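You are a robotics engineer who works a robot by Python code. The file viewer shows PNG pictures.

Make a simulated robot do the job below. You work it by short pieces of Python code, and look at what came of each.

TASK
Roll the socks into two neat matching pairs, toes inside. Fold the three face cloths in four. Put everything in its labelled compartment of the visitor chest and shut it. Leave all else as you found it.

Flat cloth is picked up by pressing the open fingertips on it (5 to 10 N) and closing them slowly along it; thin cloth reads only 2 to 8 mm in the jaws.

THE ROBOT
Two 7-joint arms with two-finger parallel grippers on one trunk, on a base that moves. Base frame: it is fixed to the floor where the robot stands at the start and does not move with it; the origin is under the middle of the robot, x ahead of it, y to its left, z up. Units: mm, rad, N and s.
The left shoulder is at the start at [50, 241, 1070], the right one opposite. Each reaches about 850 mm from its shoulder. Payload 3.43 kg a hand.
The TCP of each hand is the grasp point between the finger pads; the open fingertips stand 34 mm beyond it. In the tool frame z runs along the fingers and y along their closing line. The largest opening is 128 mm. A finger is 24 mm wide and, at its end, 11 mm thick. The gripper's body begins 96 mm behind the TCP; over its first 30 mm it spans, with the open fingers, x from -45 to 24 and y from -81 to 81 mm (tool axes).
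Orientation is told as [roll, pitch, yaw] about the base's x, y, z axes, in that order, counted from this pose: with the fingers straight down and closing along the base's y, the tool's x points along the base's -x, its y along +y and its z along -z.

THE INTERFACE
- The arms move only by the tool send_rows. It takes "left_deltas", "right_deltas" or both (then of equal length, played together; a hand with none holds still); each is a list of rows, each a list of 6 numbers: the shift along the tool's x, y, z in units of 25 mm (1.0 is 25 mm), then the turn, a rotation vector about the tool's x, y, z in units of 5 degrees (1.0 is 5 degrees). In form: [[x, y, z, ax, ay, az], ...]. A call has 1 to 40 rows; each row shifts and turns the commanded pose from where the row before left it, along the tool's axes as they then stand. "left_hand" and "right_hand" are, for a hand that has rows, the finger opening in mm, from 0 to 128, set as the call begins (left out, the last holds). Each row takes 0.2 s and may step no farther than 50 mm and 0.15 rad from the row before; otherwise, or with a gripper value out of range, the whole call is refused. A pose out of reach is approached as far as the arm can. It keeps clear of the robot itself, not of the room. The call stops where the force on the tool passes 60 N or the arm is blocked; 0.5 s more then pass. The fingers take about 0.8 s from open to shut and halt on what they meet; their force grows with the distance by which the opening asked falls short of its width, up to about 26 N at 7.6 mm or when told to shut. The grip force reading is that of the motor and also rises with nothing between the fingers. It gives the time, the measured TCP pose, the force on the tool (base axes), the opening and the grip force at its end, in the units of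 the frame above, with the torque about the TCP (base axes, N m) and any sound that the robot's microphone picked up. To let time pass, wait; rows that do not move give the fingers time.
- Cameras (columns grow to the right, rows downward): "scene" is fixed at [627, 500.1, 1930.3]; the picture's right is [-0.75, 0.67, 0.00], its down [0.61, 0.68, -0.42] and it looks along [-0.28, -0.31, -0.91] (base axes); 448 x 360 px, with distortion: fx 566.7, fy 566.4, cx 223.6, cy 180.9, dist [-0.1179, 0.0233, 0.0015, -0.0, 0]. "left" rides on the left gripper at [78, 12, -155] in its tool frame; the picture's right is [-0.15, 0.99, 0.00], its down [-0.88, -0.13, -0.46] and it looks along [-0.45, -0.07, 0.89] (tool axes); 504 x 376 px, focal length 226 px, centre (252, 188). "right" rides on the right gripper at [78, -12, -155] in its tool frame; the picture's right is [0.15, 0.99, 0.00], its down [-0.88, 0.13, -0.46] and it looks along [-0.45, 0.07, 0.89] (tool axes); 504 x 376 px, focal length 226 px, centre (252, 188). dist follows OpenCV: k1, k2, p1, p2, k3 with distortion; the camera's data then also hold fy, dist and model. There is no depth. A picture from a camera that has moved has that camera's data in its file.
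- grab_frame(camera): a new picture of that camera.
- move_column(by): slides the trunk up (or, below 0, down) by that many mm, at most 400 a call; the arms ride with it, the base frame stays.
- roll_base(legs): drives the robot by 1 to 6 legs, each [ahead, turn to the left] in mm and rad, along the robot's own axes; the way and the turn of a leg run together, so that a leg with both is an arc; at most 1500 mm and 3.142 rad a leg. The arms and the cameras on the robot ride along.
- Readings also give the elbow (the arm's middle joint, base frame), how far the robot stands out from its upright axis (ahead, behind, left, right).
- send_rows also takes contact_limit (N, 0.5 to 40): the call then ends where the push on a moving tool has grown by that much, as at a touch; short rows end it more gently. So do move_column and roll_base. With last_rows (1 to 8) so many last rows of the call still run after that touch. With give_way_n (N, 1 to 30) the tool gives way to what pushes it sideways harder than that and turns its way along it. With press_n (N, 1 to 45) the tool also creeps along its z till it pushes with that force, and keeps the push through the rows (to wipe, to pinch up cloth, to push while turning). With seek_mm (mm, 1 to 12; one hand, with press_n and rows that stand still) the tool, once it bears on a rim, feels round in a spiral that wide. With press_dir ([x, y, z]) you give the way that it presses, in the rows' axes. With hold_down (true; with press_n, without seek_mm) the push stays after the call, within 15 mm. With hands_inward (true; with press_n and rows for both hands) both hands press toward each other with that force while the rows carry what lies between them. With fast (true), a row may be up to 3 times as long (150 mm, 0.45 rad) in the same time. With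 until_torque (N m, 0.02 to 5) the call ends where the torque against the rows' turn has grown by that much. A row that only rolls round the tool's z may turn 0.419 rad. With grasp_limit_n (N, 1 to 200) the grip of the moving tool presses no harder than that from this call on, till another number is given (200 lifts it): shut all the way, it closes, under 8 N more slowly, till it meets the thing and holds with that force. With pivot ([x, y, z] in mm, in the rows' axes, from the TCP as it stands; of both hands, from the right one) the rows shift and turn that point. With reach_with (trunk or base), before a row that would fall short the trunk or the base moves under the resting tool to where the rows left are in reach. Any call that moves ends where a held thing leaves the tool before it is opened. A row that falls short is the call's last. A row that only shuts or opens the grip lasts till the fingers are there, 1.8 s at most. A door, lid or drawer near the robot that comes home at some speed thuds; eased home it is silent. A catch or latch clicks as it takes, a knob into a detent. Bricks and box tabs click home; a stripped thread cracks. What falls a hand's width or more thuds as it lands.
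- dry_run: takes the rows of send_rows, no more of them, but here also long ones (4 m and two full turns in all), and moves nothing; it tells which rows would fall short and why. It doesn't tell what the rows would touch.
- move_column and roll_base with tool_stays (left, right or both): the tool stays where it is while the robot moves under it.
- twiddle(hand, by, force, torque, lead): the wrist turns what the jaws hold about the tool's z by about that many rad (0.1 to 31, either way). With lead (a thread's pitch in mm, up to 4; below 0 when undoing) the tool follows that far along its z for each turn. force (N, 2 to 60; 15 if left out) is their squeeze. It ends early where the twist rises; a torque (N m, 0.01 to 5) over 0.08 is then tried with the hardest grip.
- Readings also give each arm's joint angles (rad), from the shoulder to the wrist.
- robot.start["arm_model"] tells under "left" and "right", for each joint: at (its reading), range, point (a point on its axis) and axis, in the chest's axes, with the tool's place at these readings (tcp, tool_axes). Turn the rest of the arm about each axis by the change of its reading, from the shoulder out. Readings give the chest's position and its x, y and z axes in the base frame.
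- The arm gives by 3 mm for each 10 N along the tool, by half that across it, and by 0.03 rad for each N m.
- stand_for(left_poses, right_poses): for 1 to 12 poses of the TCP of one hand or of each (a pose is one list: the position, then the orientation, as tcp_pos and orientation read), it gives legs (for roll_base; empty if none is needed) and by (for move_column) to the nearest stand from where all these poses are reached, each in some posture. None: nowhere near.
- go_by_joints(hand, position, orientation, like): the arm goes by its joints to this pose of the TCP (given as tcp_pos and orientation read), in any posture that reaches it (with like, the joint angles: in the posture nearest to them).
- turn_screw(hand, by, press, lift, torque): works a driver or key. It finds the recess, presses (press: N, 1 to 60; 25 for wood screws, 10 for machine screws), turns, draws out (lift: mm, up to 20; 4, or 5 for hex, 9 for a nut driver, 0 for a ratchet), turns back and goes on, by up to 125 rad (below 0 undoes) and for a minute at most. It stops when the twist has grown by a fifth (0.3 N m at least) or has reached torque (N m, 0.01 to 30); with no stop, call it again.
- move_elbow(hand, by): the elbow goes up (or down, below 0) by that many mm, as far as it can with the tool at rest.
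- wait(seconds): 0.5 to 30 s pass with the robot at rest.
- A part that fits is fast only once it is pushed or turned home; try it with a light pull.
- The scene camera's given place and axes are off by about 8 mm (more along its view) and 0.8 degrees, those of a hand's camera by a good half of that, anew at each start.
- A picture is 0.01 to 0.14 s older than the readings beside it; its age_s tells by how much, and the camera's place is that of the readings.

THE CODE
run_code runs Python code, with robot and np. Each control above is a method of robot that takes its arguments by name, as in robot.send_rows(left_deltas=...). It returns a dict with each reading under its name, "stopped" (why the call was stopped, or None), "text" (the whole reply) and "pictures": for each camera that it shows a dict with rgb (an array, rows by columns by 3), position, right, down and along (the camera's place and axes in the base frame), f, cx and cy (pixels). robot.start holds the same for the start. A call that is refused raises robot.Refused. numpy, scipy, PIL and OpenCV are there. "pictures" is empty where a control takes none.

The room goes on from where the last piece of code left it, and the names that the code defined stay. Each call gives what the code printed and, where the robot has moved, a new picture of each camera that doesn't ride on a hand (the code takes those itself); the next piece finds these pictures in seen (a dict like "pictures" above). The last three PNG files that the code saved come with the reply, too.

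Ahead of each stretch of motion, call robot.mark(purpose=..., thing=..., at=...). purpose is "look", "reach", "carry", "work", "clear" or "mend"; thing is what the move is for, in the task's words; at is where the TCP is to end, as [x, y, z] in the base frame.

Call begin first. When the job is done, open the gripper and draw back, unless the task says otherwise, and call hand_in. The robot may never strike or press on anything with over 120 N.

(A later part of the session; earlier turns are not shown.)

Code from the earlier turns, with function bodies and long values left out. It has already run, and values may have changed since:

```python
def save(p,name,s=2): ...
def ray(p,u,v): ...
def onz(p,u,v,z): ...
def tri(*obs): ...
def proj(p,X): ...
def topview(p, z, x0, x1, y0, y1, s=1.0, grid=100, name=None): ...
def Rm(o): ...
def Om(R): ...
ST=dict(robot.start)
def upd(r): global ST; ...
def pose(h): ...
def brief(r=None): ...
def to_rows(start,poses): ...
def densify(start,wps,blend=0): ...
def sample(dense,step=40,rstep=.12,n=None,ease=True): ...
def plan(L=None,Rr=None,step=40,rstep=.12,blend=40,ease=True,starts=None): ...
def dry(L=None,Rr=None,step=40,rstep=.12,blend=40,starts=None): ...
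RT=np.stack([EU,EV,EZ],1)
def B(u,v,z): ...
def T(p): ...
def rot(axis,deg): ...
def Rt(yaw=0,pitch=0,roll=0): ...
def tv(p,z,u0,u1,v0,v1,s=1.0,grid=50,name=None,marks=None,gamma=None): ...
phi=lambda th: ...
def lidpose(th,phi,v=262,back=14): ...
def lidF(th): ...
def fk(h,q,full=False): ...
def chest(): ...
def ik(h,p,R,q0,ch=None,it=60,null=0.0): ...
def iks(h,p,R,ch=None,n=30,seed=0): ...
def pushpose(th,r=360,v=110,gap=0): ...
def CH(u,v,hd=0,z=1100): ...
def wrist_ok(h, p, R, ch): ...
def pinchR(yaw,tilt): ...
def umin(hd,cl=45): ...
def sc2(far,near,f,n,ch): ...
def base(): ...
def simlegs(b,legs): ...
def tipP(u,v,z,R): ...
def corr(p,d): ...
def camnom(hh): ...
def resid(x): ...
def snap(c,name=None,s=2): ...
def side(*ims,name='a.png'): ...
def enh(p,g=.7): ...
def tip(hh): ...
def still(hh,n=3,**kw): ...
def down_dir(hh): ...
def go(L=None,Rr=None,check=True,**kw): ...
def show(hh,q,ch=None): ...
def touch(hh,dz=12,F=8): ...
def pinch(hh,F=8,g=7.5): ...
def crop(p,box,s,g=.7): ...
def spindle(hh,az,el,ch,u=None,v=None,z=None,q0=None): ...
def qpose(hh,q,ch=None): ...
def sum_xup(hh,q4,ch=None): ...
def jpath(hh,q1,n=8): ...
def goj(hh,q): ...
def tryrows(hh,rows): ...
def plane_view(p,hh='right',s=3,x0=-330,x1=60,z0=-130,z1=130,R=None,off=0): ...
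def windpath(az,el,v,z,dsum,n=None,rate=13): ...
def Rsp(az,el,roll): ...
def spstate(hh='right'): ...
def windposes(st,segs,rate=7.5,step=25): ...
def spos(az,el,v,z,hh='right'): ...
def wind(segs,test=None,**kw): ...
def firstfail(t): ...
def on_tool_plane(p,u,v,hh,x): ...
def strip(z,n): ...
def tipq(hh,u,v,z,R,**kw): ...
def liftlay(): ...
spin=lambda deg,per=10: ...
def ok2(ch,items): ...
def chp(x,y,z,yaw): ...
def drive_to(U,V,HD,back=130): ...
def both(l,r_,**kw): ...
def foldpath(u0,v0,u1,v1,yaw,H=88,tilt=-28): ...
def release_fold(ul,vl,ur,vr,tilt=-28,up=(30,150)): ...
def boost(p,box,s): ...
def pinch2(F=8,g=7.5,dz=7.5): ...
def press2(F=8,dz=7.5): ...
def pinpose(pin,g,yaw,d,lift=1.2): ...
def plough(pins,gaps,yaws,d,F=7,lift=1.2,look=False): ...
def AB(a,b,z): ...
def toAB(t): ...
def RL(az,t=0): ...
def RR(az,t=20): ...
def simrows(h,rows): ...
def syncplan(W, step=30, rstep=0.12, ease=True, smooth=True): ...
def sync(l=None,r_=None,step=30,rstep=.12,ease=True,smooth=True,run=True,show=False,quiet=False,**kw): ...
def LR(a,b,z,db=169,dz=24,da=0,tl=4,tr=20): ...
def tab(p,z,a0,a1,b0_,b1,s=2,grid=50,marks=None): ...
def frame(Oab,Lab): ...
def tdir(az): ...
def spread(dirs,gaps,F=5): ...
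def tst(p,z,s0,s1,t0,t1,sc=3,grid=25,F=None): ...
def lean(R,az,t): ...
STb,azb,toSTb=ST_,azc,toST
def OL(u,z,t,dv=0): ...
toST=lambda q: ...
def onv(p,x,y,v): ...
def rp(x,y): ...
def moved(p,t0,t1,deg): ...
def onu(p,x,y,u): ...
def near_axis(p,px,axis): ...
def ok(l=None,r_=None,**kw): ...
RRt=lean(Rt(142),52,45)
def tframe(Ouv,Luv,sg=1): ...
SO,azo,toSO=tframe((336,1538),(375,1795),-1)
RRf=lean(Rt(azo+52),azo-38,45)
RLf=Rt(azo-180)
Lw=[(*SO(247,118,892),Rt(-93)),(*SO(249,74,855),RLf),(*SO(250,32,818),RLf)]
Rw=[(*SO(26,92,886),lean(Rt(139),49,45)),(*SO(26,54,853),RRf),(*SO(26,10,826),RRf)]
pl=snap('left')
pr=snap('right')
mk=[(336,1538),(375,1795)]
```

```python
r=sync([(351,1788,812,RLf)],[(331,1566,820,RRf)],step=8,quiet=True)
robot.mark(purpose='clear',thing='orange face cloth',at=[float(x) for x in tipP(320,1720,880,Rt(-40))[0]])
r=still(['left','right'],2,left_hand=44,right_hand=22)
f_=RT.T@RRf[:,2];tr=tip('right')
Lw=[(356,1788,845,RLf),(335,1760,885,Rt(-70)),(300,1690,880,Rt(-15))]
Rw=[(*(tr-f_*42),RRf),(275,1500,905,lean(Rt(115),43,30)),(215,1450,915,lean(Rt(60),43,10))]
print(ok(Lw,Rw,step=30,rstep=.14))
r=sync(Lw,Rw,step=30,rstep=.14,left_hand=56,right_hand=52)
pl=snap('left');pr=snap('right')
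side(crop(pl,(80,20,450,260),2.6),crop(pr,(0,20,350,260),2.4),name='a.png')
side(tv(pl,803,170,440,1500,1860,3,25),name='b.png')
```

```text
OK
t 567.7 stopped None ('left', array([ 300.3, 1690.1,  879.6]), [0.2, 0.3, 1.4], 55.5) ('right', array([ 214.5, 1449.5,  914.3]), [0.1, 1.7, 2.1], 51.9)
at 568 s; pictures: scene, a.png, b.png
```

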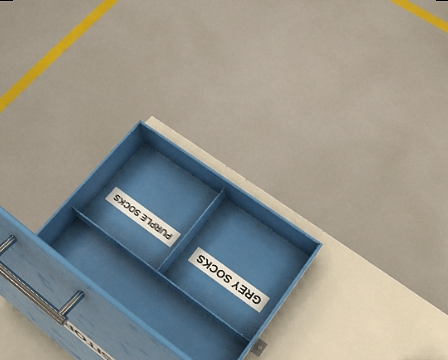

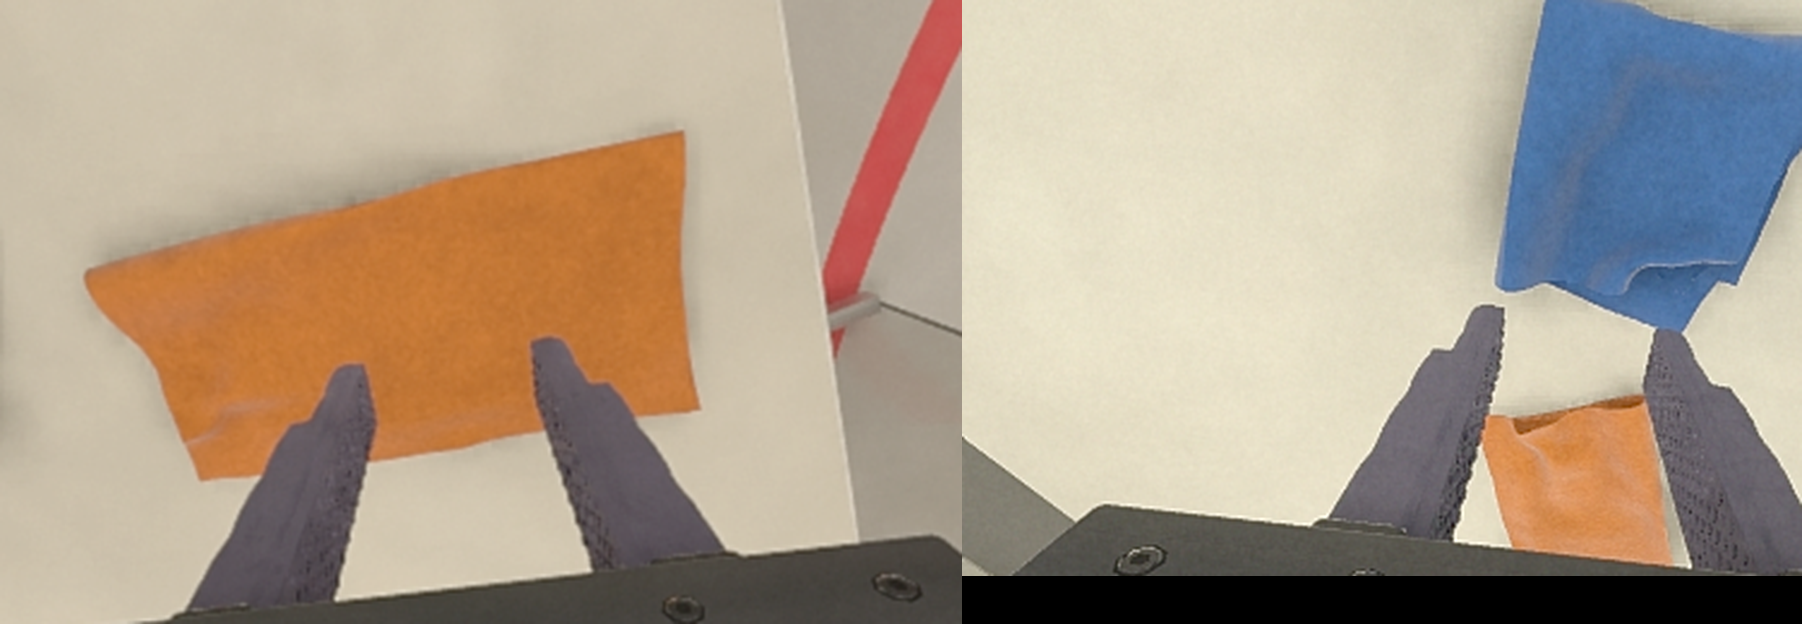

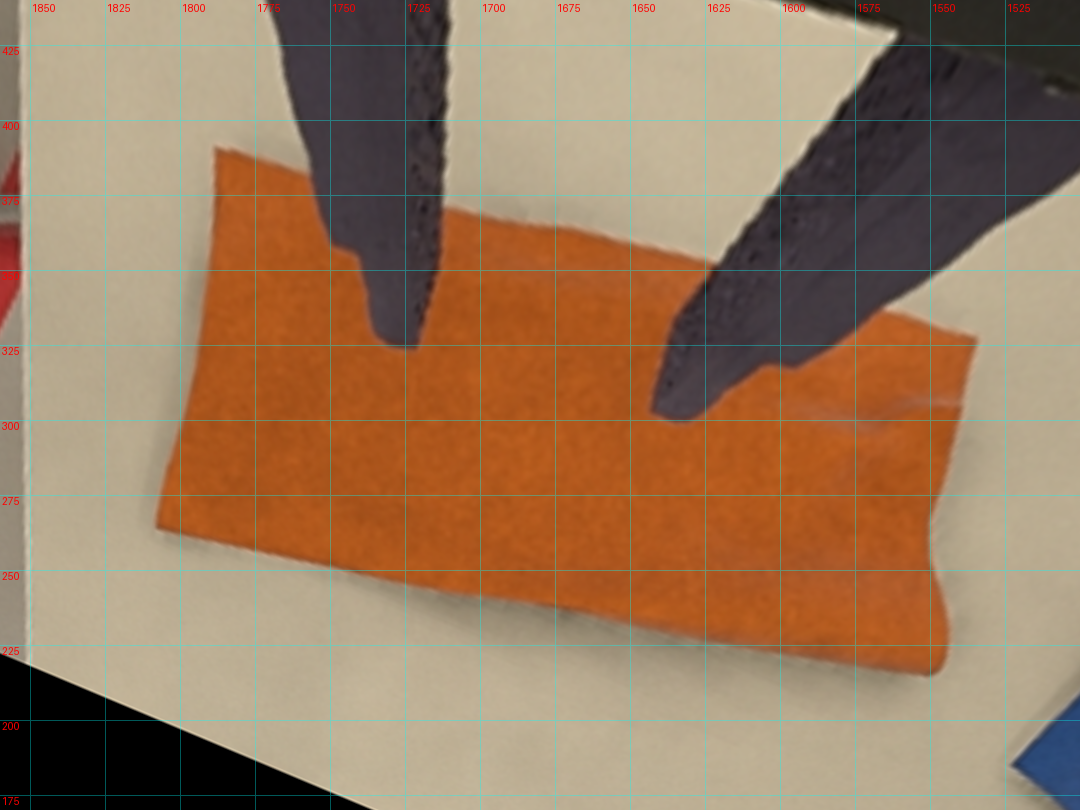

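```python
side(crop(pl,(105,115,215,215),8,.9),crop(pr,(210,175,300,260),9,.9),name='a.png')
```

```text
at 568 s; pictures: a.png
```

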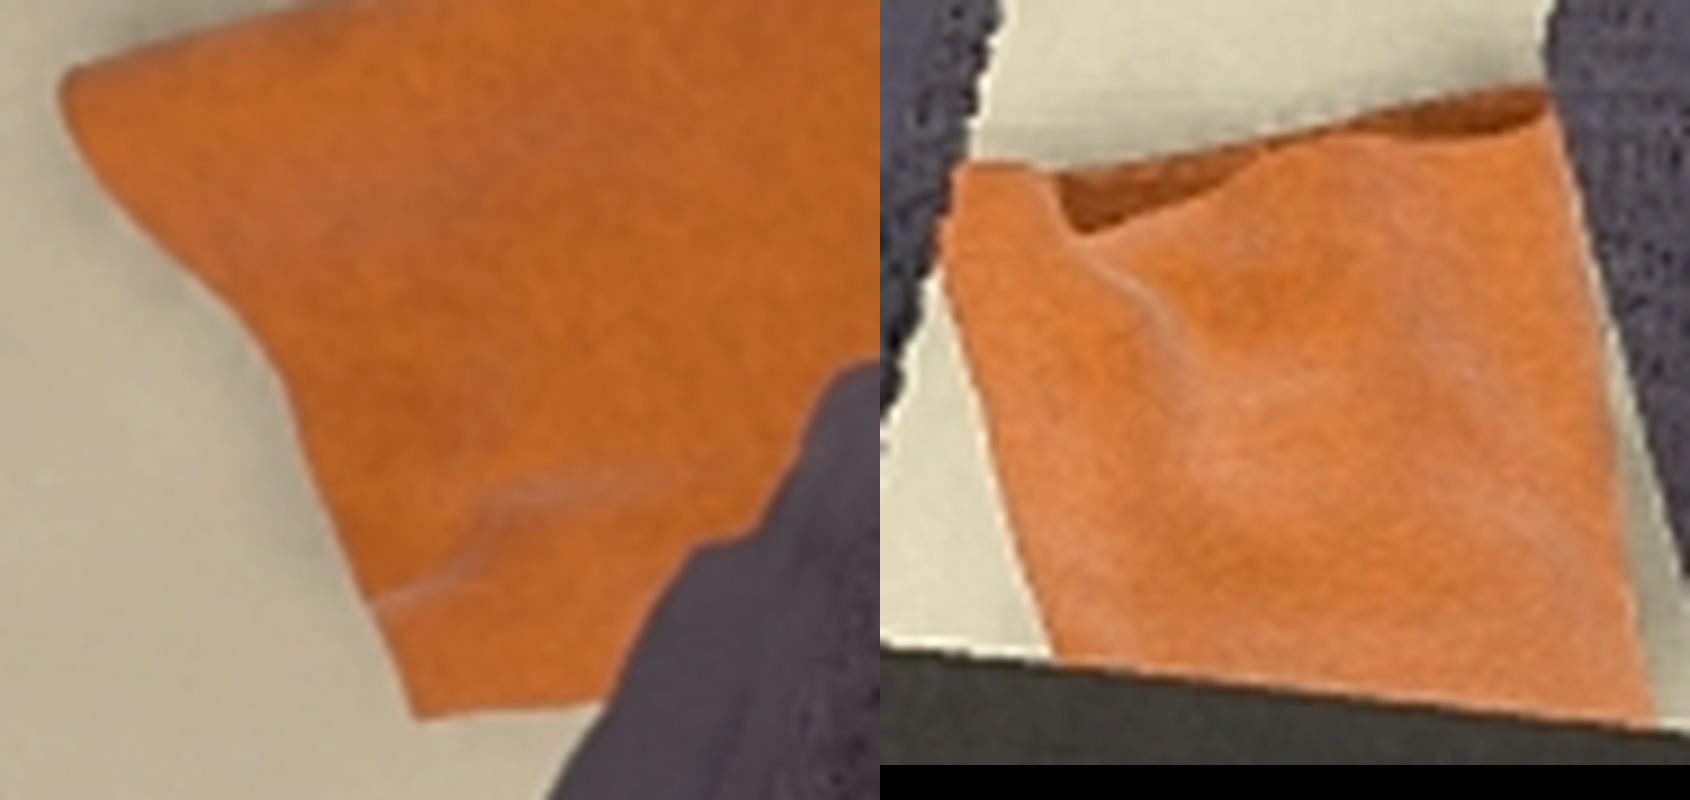

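```python
SO,azo,toSO=tframe((301-130*np.cos(np.radians(77.6)),1670-130*np.sin(np.radians(77.6))),(301,1670),1);Ro2=Rt(azo-90)
robot.mark(purpose='reach',thing='orange face cloth',at=[float(x) for x in tipP(*SO(123,0,802),Ro2)[0]])
sync([(*SO(126,0,845),Ro2),(*SO(123,0,813),Ro2)],None,step=20,left_hand=54,quiet=True)
touch('left',F=9)
pinch('left',F=9)
r=still('left',2,left_hand=0,grasp_limit_n=200);print(ST['left_finger_gap'],ST['left_gripper_force'])
pl=snap('left')
side(crop(pl,(170,70,340,240),5.5,.9),name='a.png')
```

```text
touch left [ 299.74 1662.62  801.6 ] [-1.6, 0.8, 9.9]
pinch left [ 300.24 1662.41  801.7 ] [1.4, 1.2, 9.3] gap 11.7 4.6 None
8.7 26.1
at 577 s; pictures: scene, a.png
```

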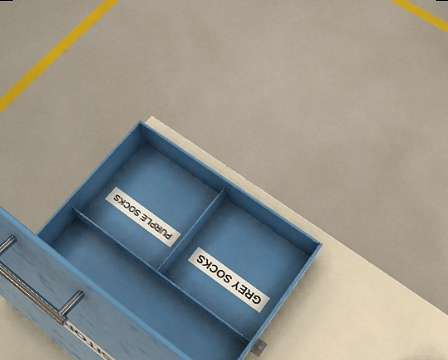

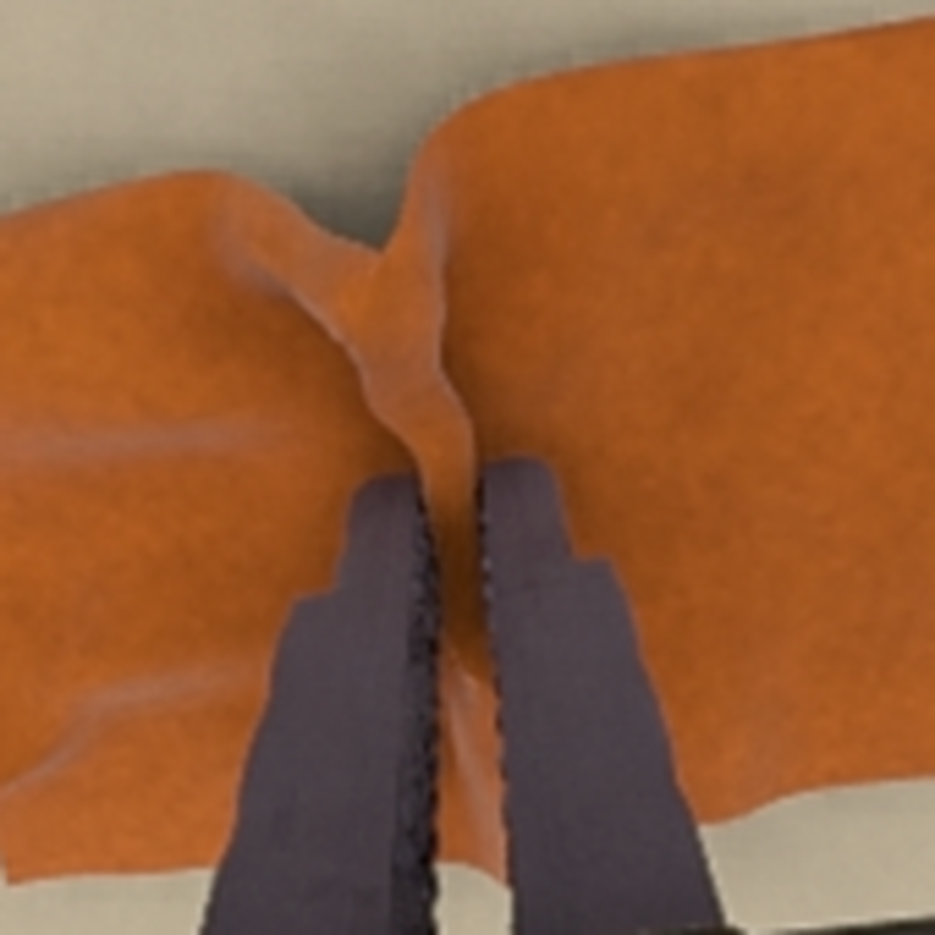

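```python
robot.mark(purpose='mend',thing='orange face cloth',at=[float(x) for x in tipP(*SO(131,0,802),Ro2)[0]])
r=still('left',3,left_hand=52,press_n=7,press_dir=down_dir('left'));print(ST['left_finger_gap'],tip('left'))
pl=snap('left');I1=crop(pl,(150,70,360,240),4.3,.9)
sync([(*SO(124,0,812),Ro2),(*SO(131.5,0,812),Ro2)],None,step=10,quiet=True)
touch('left',F=9)
pinch('left',F=9)
r=still('left',2,left_hand=0,grasp_limit_n=200);print(ST['left_finger_gap'],ST['left_gripper_force'])
pl=snap('left')
side(I1,crop(pl,(150,70,360,240),4.3,.9),name='a.png')
```

```text
51.3 [ 299.51 1661.81  801.7 ]
touch left [ 302.03 1672.29  801.7 ] [-1.4, 0.0, 9.3]
pinch left [ 302.07 1671.33  801.7 ] [0.3, -0.1, 8.9] gap 11.4 6.9 None
8.7 25.9
at 587 s; pictures: scene, a.png
```

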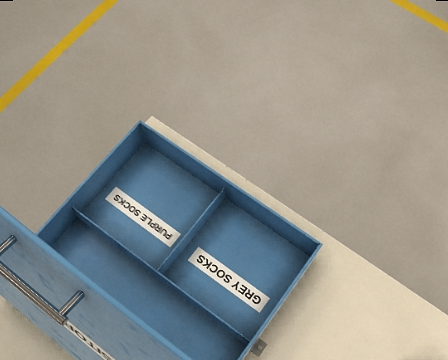

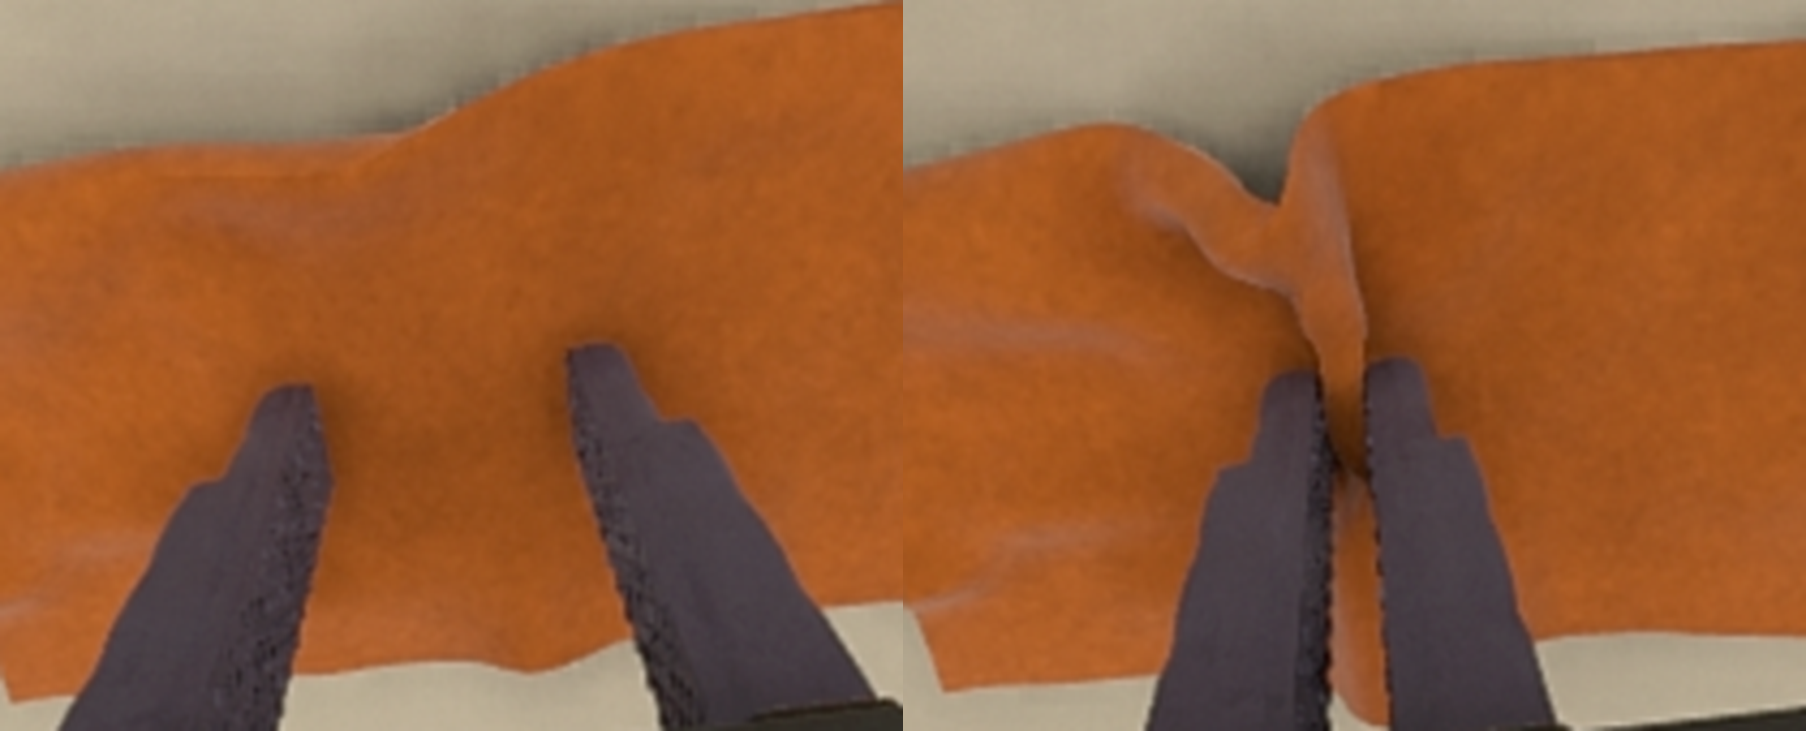

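```python
r=still('left',3,left_hand=51,press_n=7,press_dir=down_dir('left'));print(ST['left_finger_gap'],toSO(tip('left')))
sync([(*SO(131,0,809),Ro2),(*SO(126.3,0,809),Ro2)],None,step=8,quiet=True)
touch('left',dz=9,F=9);print(toSO(tip('left')))
pinch('left',F=9)
r=still('left',2,left_hand=0,grasp_limit_n=200);print(ST['left_finger_gap'],ST['left_gripper_force'])
pl=snap('left')
side(crop(pl,(150,70,360,240),4.3,.9),name='a.png')
```

```text
50.7 [131.82   0.42 801.7 ]
touch left [ 299.61 1666.33  801.7 ] [-1.3, 0.8, 6.8]
[126.12  -0.57 801.7 ]
pinch left [ 300.25 1665.75  801.7 ] [0.5, -0.3, 8.4] gap 11.4 7.4 None
9.3 26.4
at 596 s; pictures: scene, a.png
```

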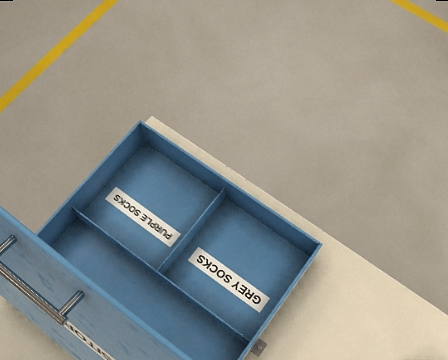

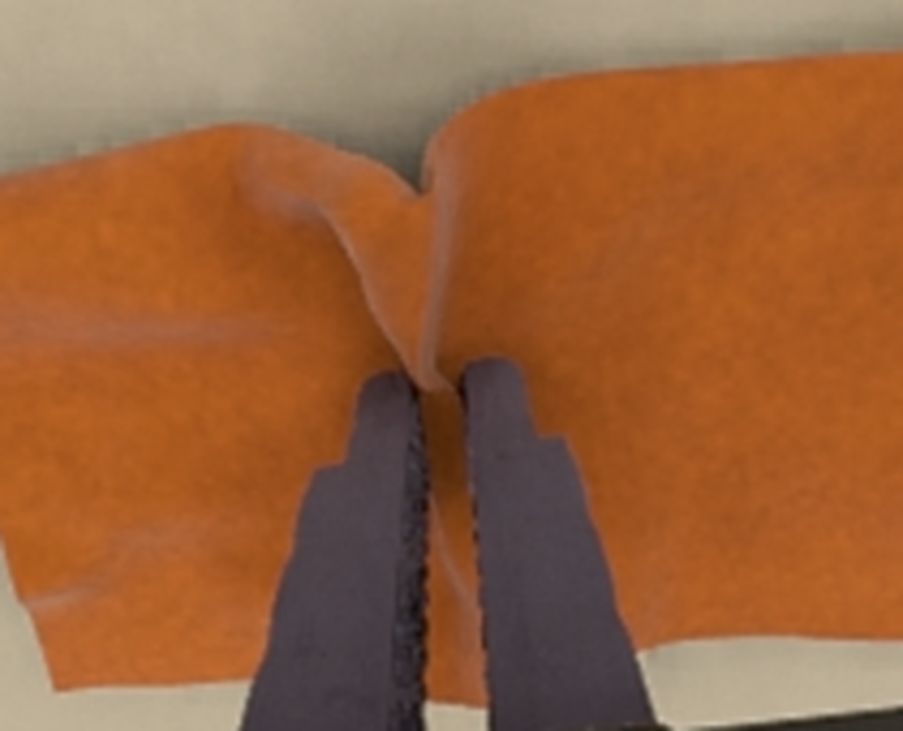

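```python
r=still('left',2,left_hand=28,press_n=7,press_dir=down_dir('left'));print(ST['left_finger_gap'],toSO(tip('left')))
r=still('left',3,left_hand=0,press_n=5,press_dir=down_dir('left'),grasp_limit_n=200);print(ST['left_finger_gap'],ST['left_gripper_force'])
pl=snap('left')
side(crop(pl,(150,70,360,240),4.3,.9),name='a.png')
```

```text
28.5 [126.09   0.03 801.8 ]
3.3 14.3
at 603 s; pictures: scene, a.png
```

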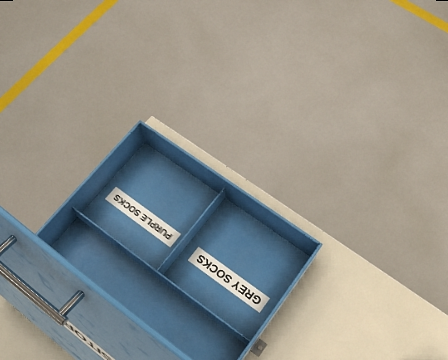

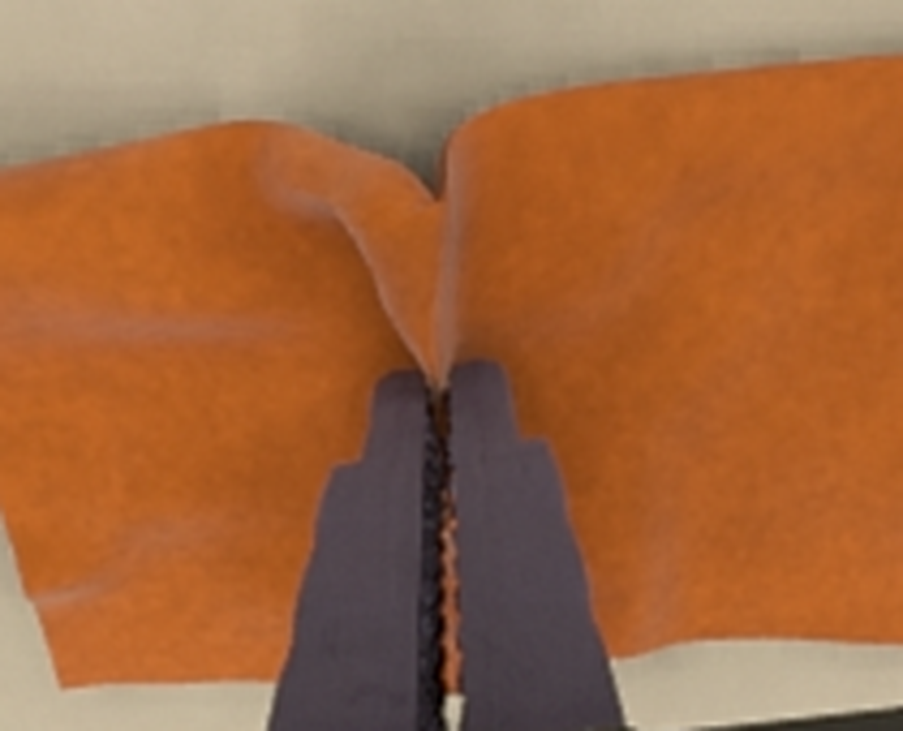

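```python
robot.mark(purpose='work',thing='orange face cloth',at=[float(x) for x in tipP(*SO(235,-15,816),Ro2)[0]])
r=sync([(*SO(124,0,850),Ro2),(*SO(108,-8,915),Ro2),(*SO(92,-15,940),Ro2)],None,step=20)
pl=snap('left');pr=snap('right')
side(crop(pl,(180,60,330,220),5.5,.9),crop(pr,(140,130,380,290),4),name='a.png')
```

```text
t 605.0 stopped None ('left', array([ 278.6, 1635.6,  939. ]), [0.2, 0.9, 0.5], 3.3)
at 605 s; pictures: scene, a.png
```

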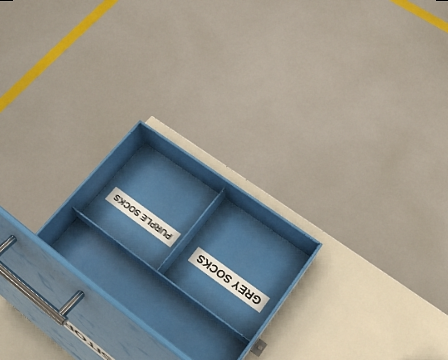

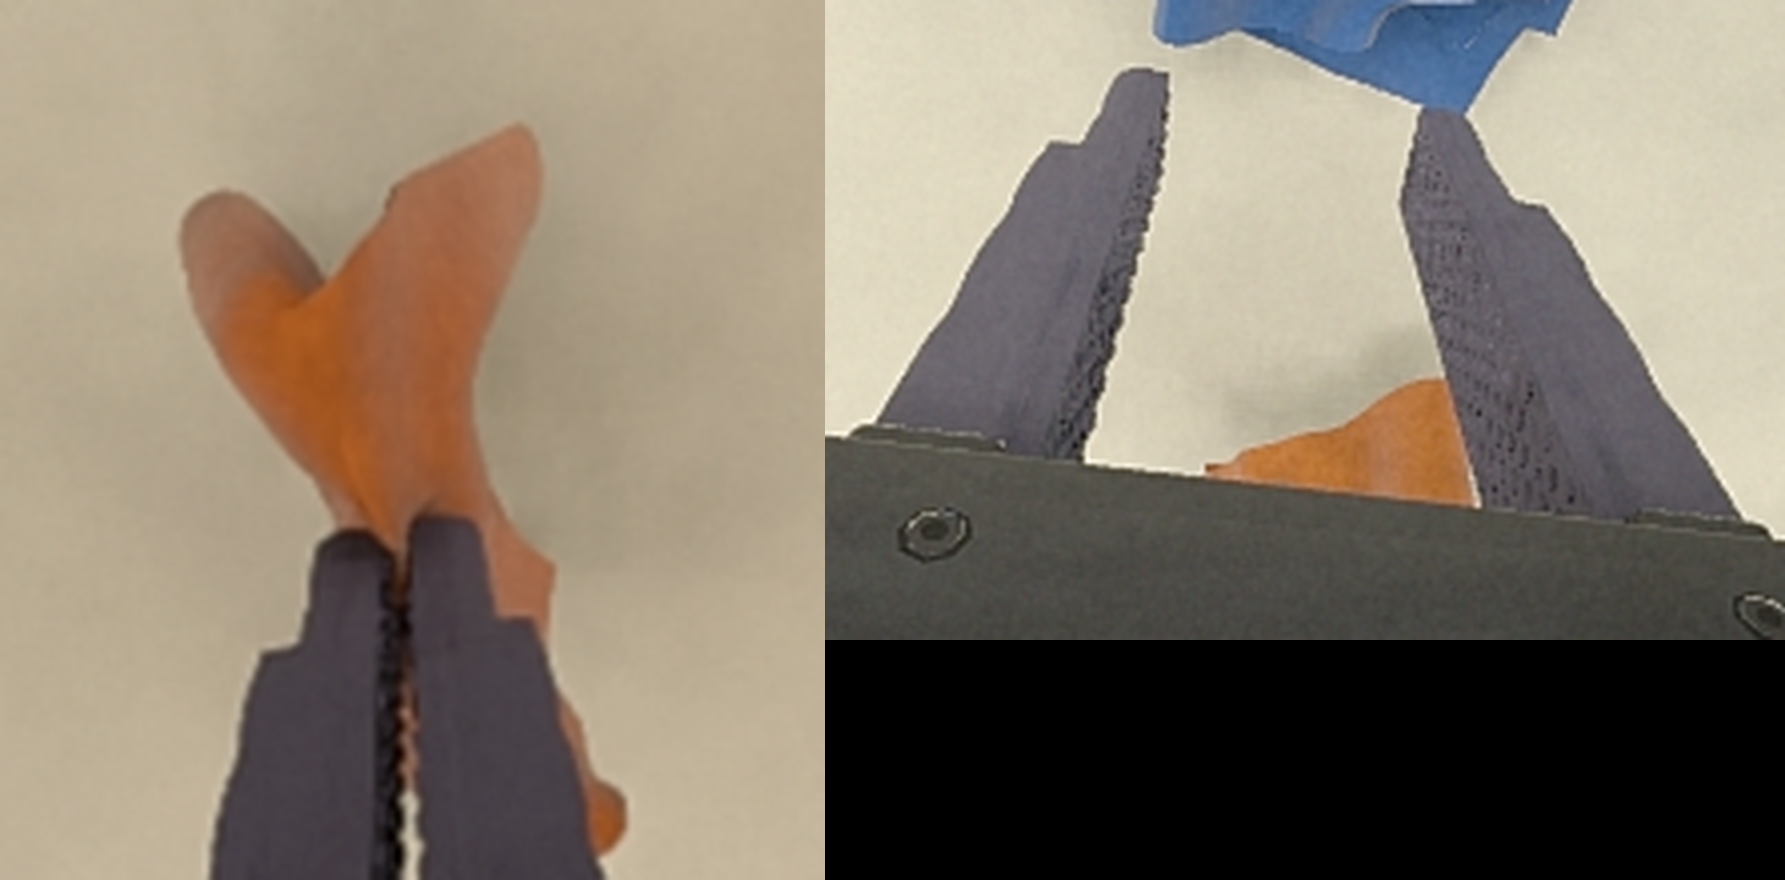

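```python
azt=azo+180
Lw=[(*SO(106,-15,916),lean(Ro2,azt,7)),(*SO(168,-15,860),lean(Ro2,azt,33)),(*SO(236,-15,816),lean(Ro2,azt,55))]
r=sync(Lw,None,step=18,rstep=.1)
pl=snap('left');pr=snap('right')
side(crop(pl,(140,60,330,250),4.6,.9),crop(pr,(140,130,380,290),4),name='a.png')
```

```text
t 610.1 stopped None ('left', array([ 308.2, 1776.6,  815.3]), [0.8, -1.6, 2.0], 3.3)
at 610 s; pictures: scene, a.png
```

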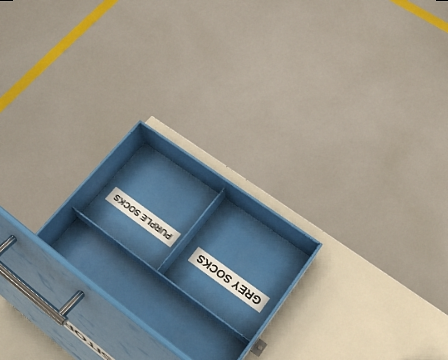

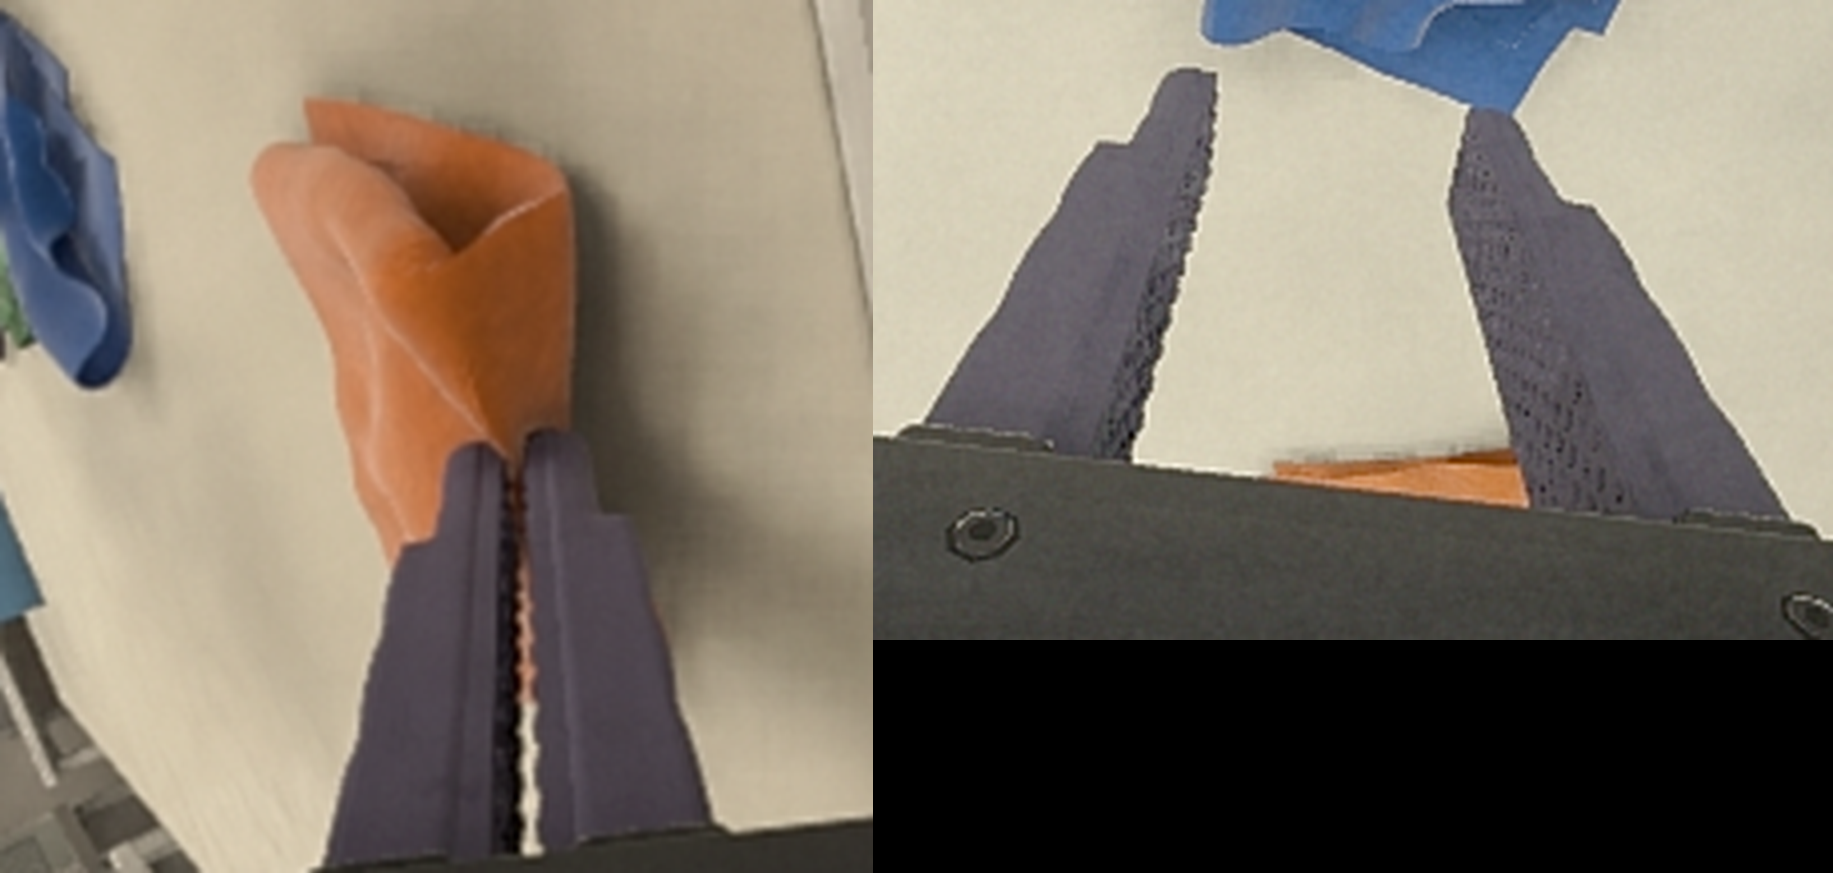

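```python
robot.mark(purpose='clear',thing='orange face cloth',at=[float(x) for x in tipP(*SO(185,-15,890),Ro2)[0]])
r=still('left',2,left_hand=20)
Lw=[(*SO(270,-15,840),lean(Ro2,azt,55)),(*SO(262,-15,885),lean(Ro2,azt,30)),(*SO(190,-20,895),Ro2)]
r=sync(Lw,None,step=25,rstep=.13,left_hand=60)
pl=snap('left');pl_o5=pl
side(crop(pl,(160,60,350,220),5,.9),tst(pl,806,80,290,-110,80,4,F=SO),name='a.png')
```

```text
t 613.9 stopped None ('left', array([ 294.6, 1733.1,  892.9]), [0.3, 1.3, 2.3], 59.7)
at 614 s; pictures: scene, a.png
```

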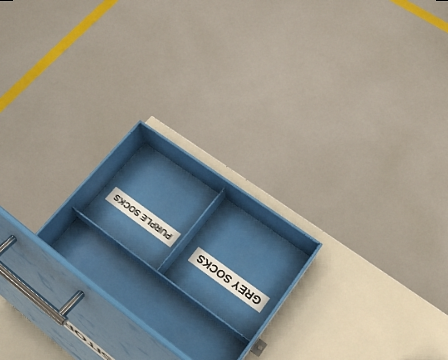

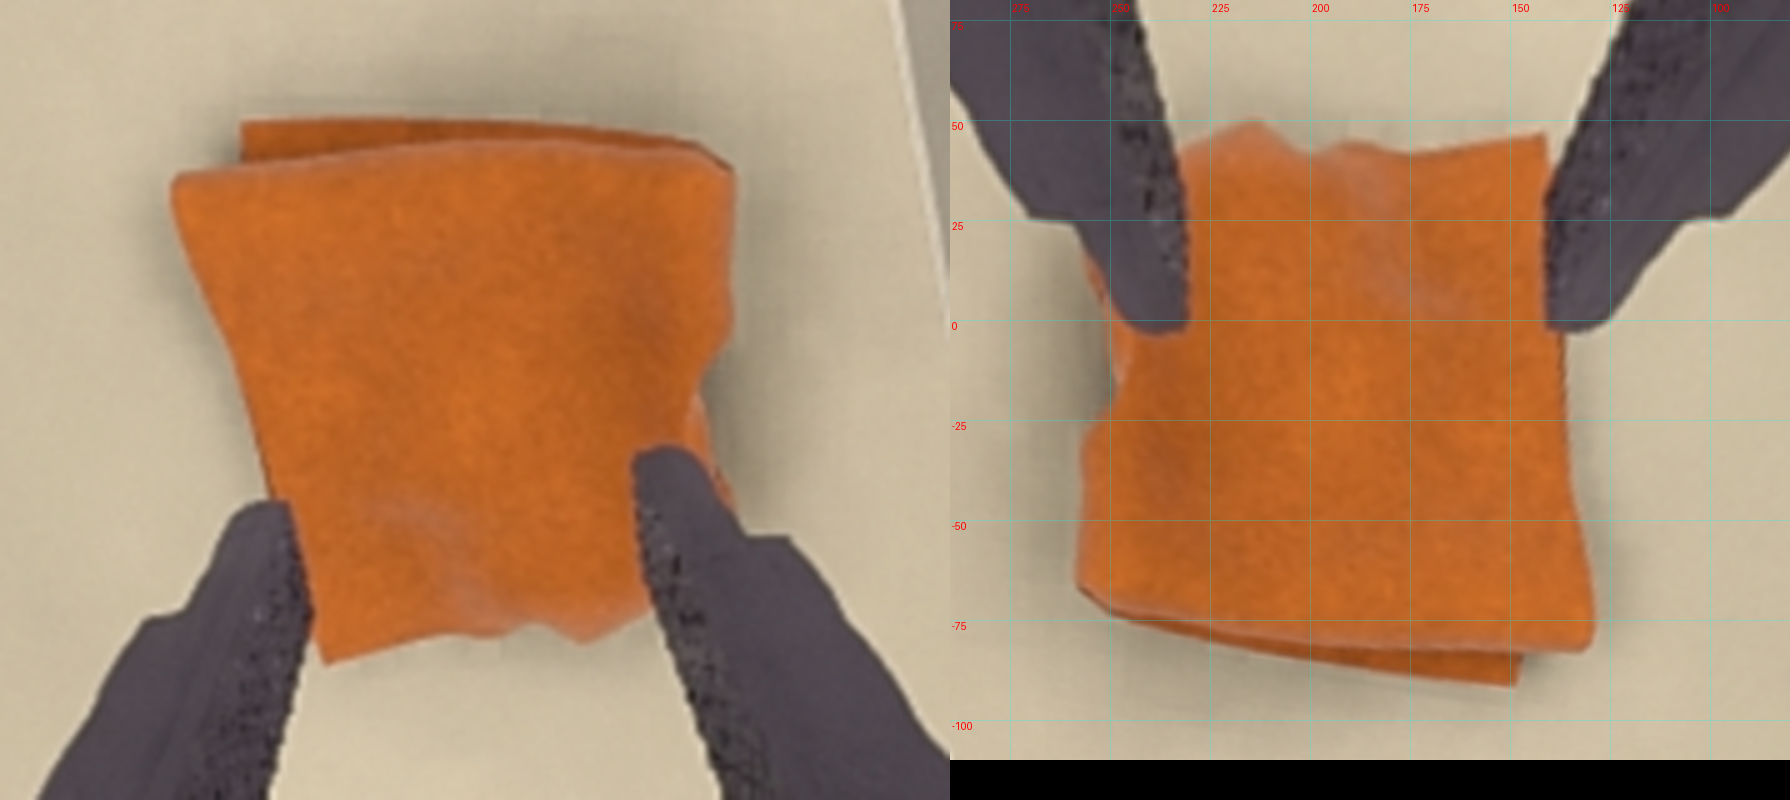

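```python
Rb=Rt(azb-90+6)
robot.mark(purpose='reach',thing='orange and blue face cloths',at=[float(x) for x in tipP(*SO(213,-19,805),Ro2)[0]])
Lw=[(*SO(205,-19,885),Ro2),(*SO(213,-19,855),Ro2)];Rw=[(178,1415,900,Rt(0)),(*STb(43,58,860),Rb)]
r=sync(Lw,Rw,step=25,rstep=.145,left_hand=50,right_hand=50)
pl=snap('left');pr=snap('right')
side(tst(pl,820,100,290,-110,80,4.4,F=SO),tst(pr,820,-30,170,-30,160,4.4,F=STb),name='a.png')
```

```text
t 617.1 stopped None ('left', array([ 300.2, 1754.8,  854.6]), [0.1, 0.1, 2.2], 49.5) ('right', array([ 159.1, 1405.4,  860.3]), [0.3, 0.7, 1.5], 48.9)
at 617 s; pictures: scene, a.png
```

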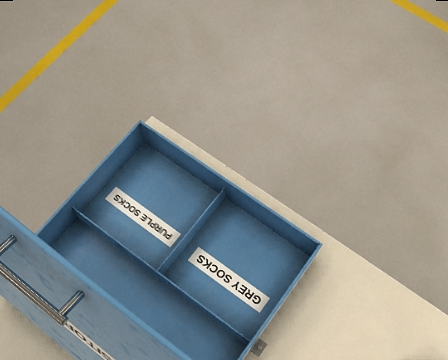

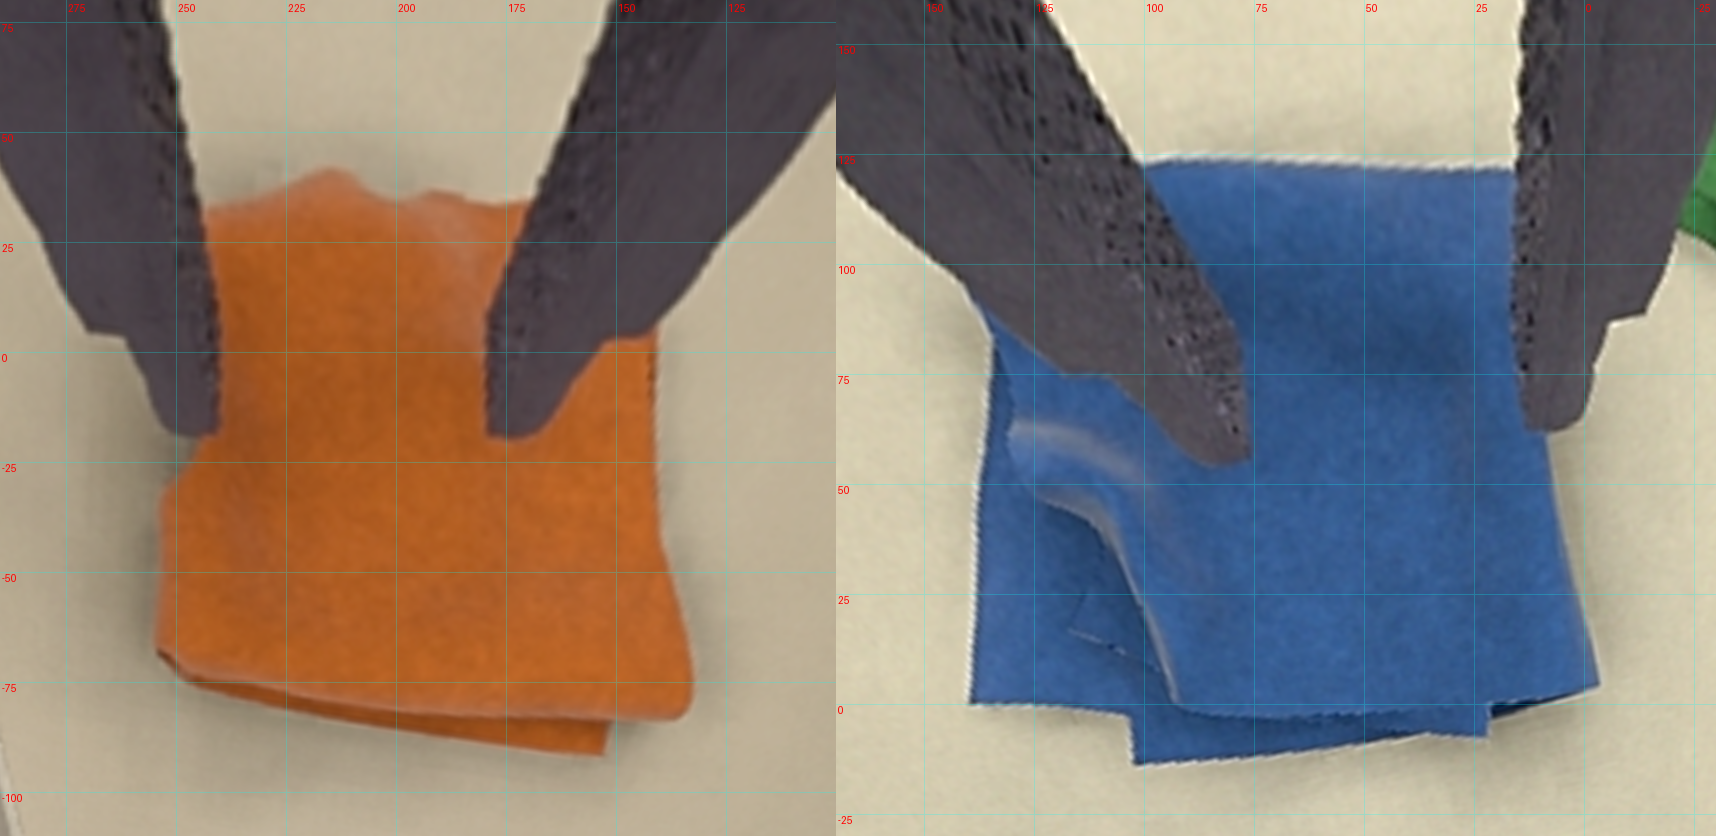

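```python
r=sync([(*SO(210,-19,811),Ro2)],[(*STb(45,58,811),Rb)],step=15,contact_limit=8)
press2(F=8,dz=7)
pl=snap('left');pr=snap('right');side(crop(pl,(140,60,370,240),4,.9),crop(pr,(140,60,370,240),4,.9),name='b.png')
r=still(['left','right'],2,left_hand=28,right_hand=28,press_n=8);print(ST['left_finger_gap'],ST['right_finger_gap'],tip('left'),tip('right'))
pl=snap('left');pr=snap('right');side(crop(pl,(140,60,370,240),4,.9),crop(pr,(140,60,370,240),4,.9),name='a.png')
```

```text
t 619.4 stopped None ('left', array([ 299. , 1752.3,  810.9]), [0.9, 0.4, 2.9], 49.5) ('right', array([ 160.5, 1407.7,  811.1]), [0.2, 0.9, 4.6], 48.9)
[ 299.65 1751.89  804.  ] [ 160.65 1408.11  803.3 ] [0.8, 0.6, 6.9] [-0.6, 0.2, 7.5]
27.9 27.9 [ 299.63 1752.1   803.8 ] [ 160.71 1408.38  804.1 ]
at 623 s; pictures: scene, b.png, a.png
```

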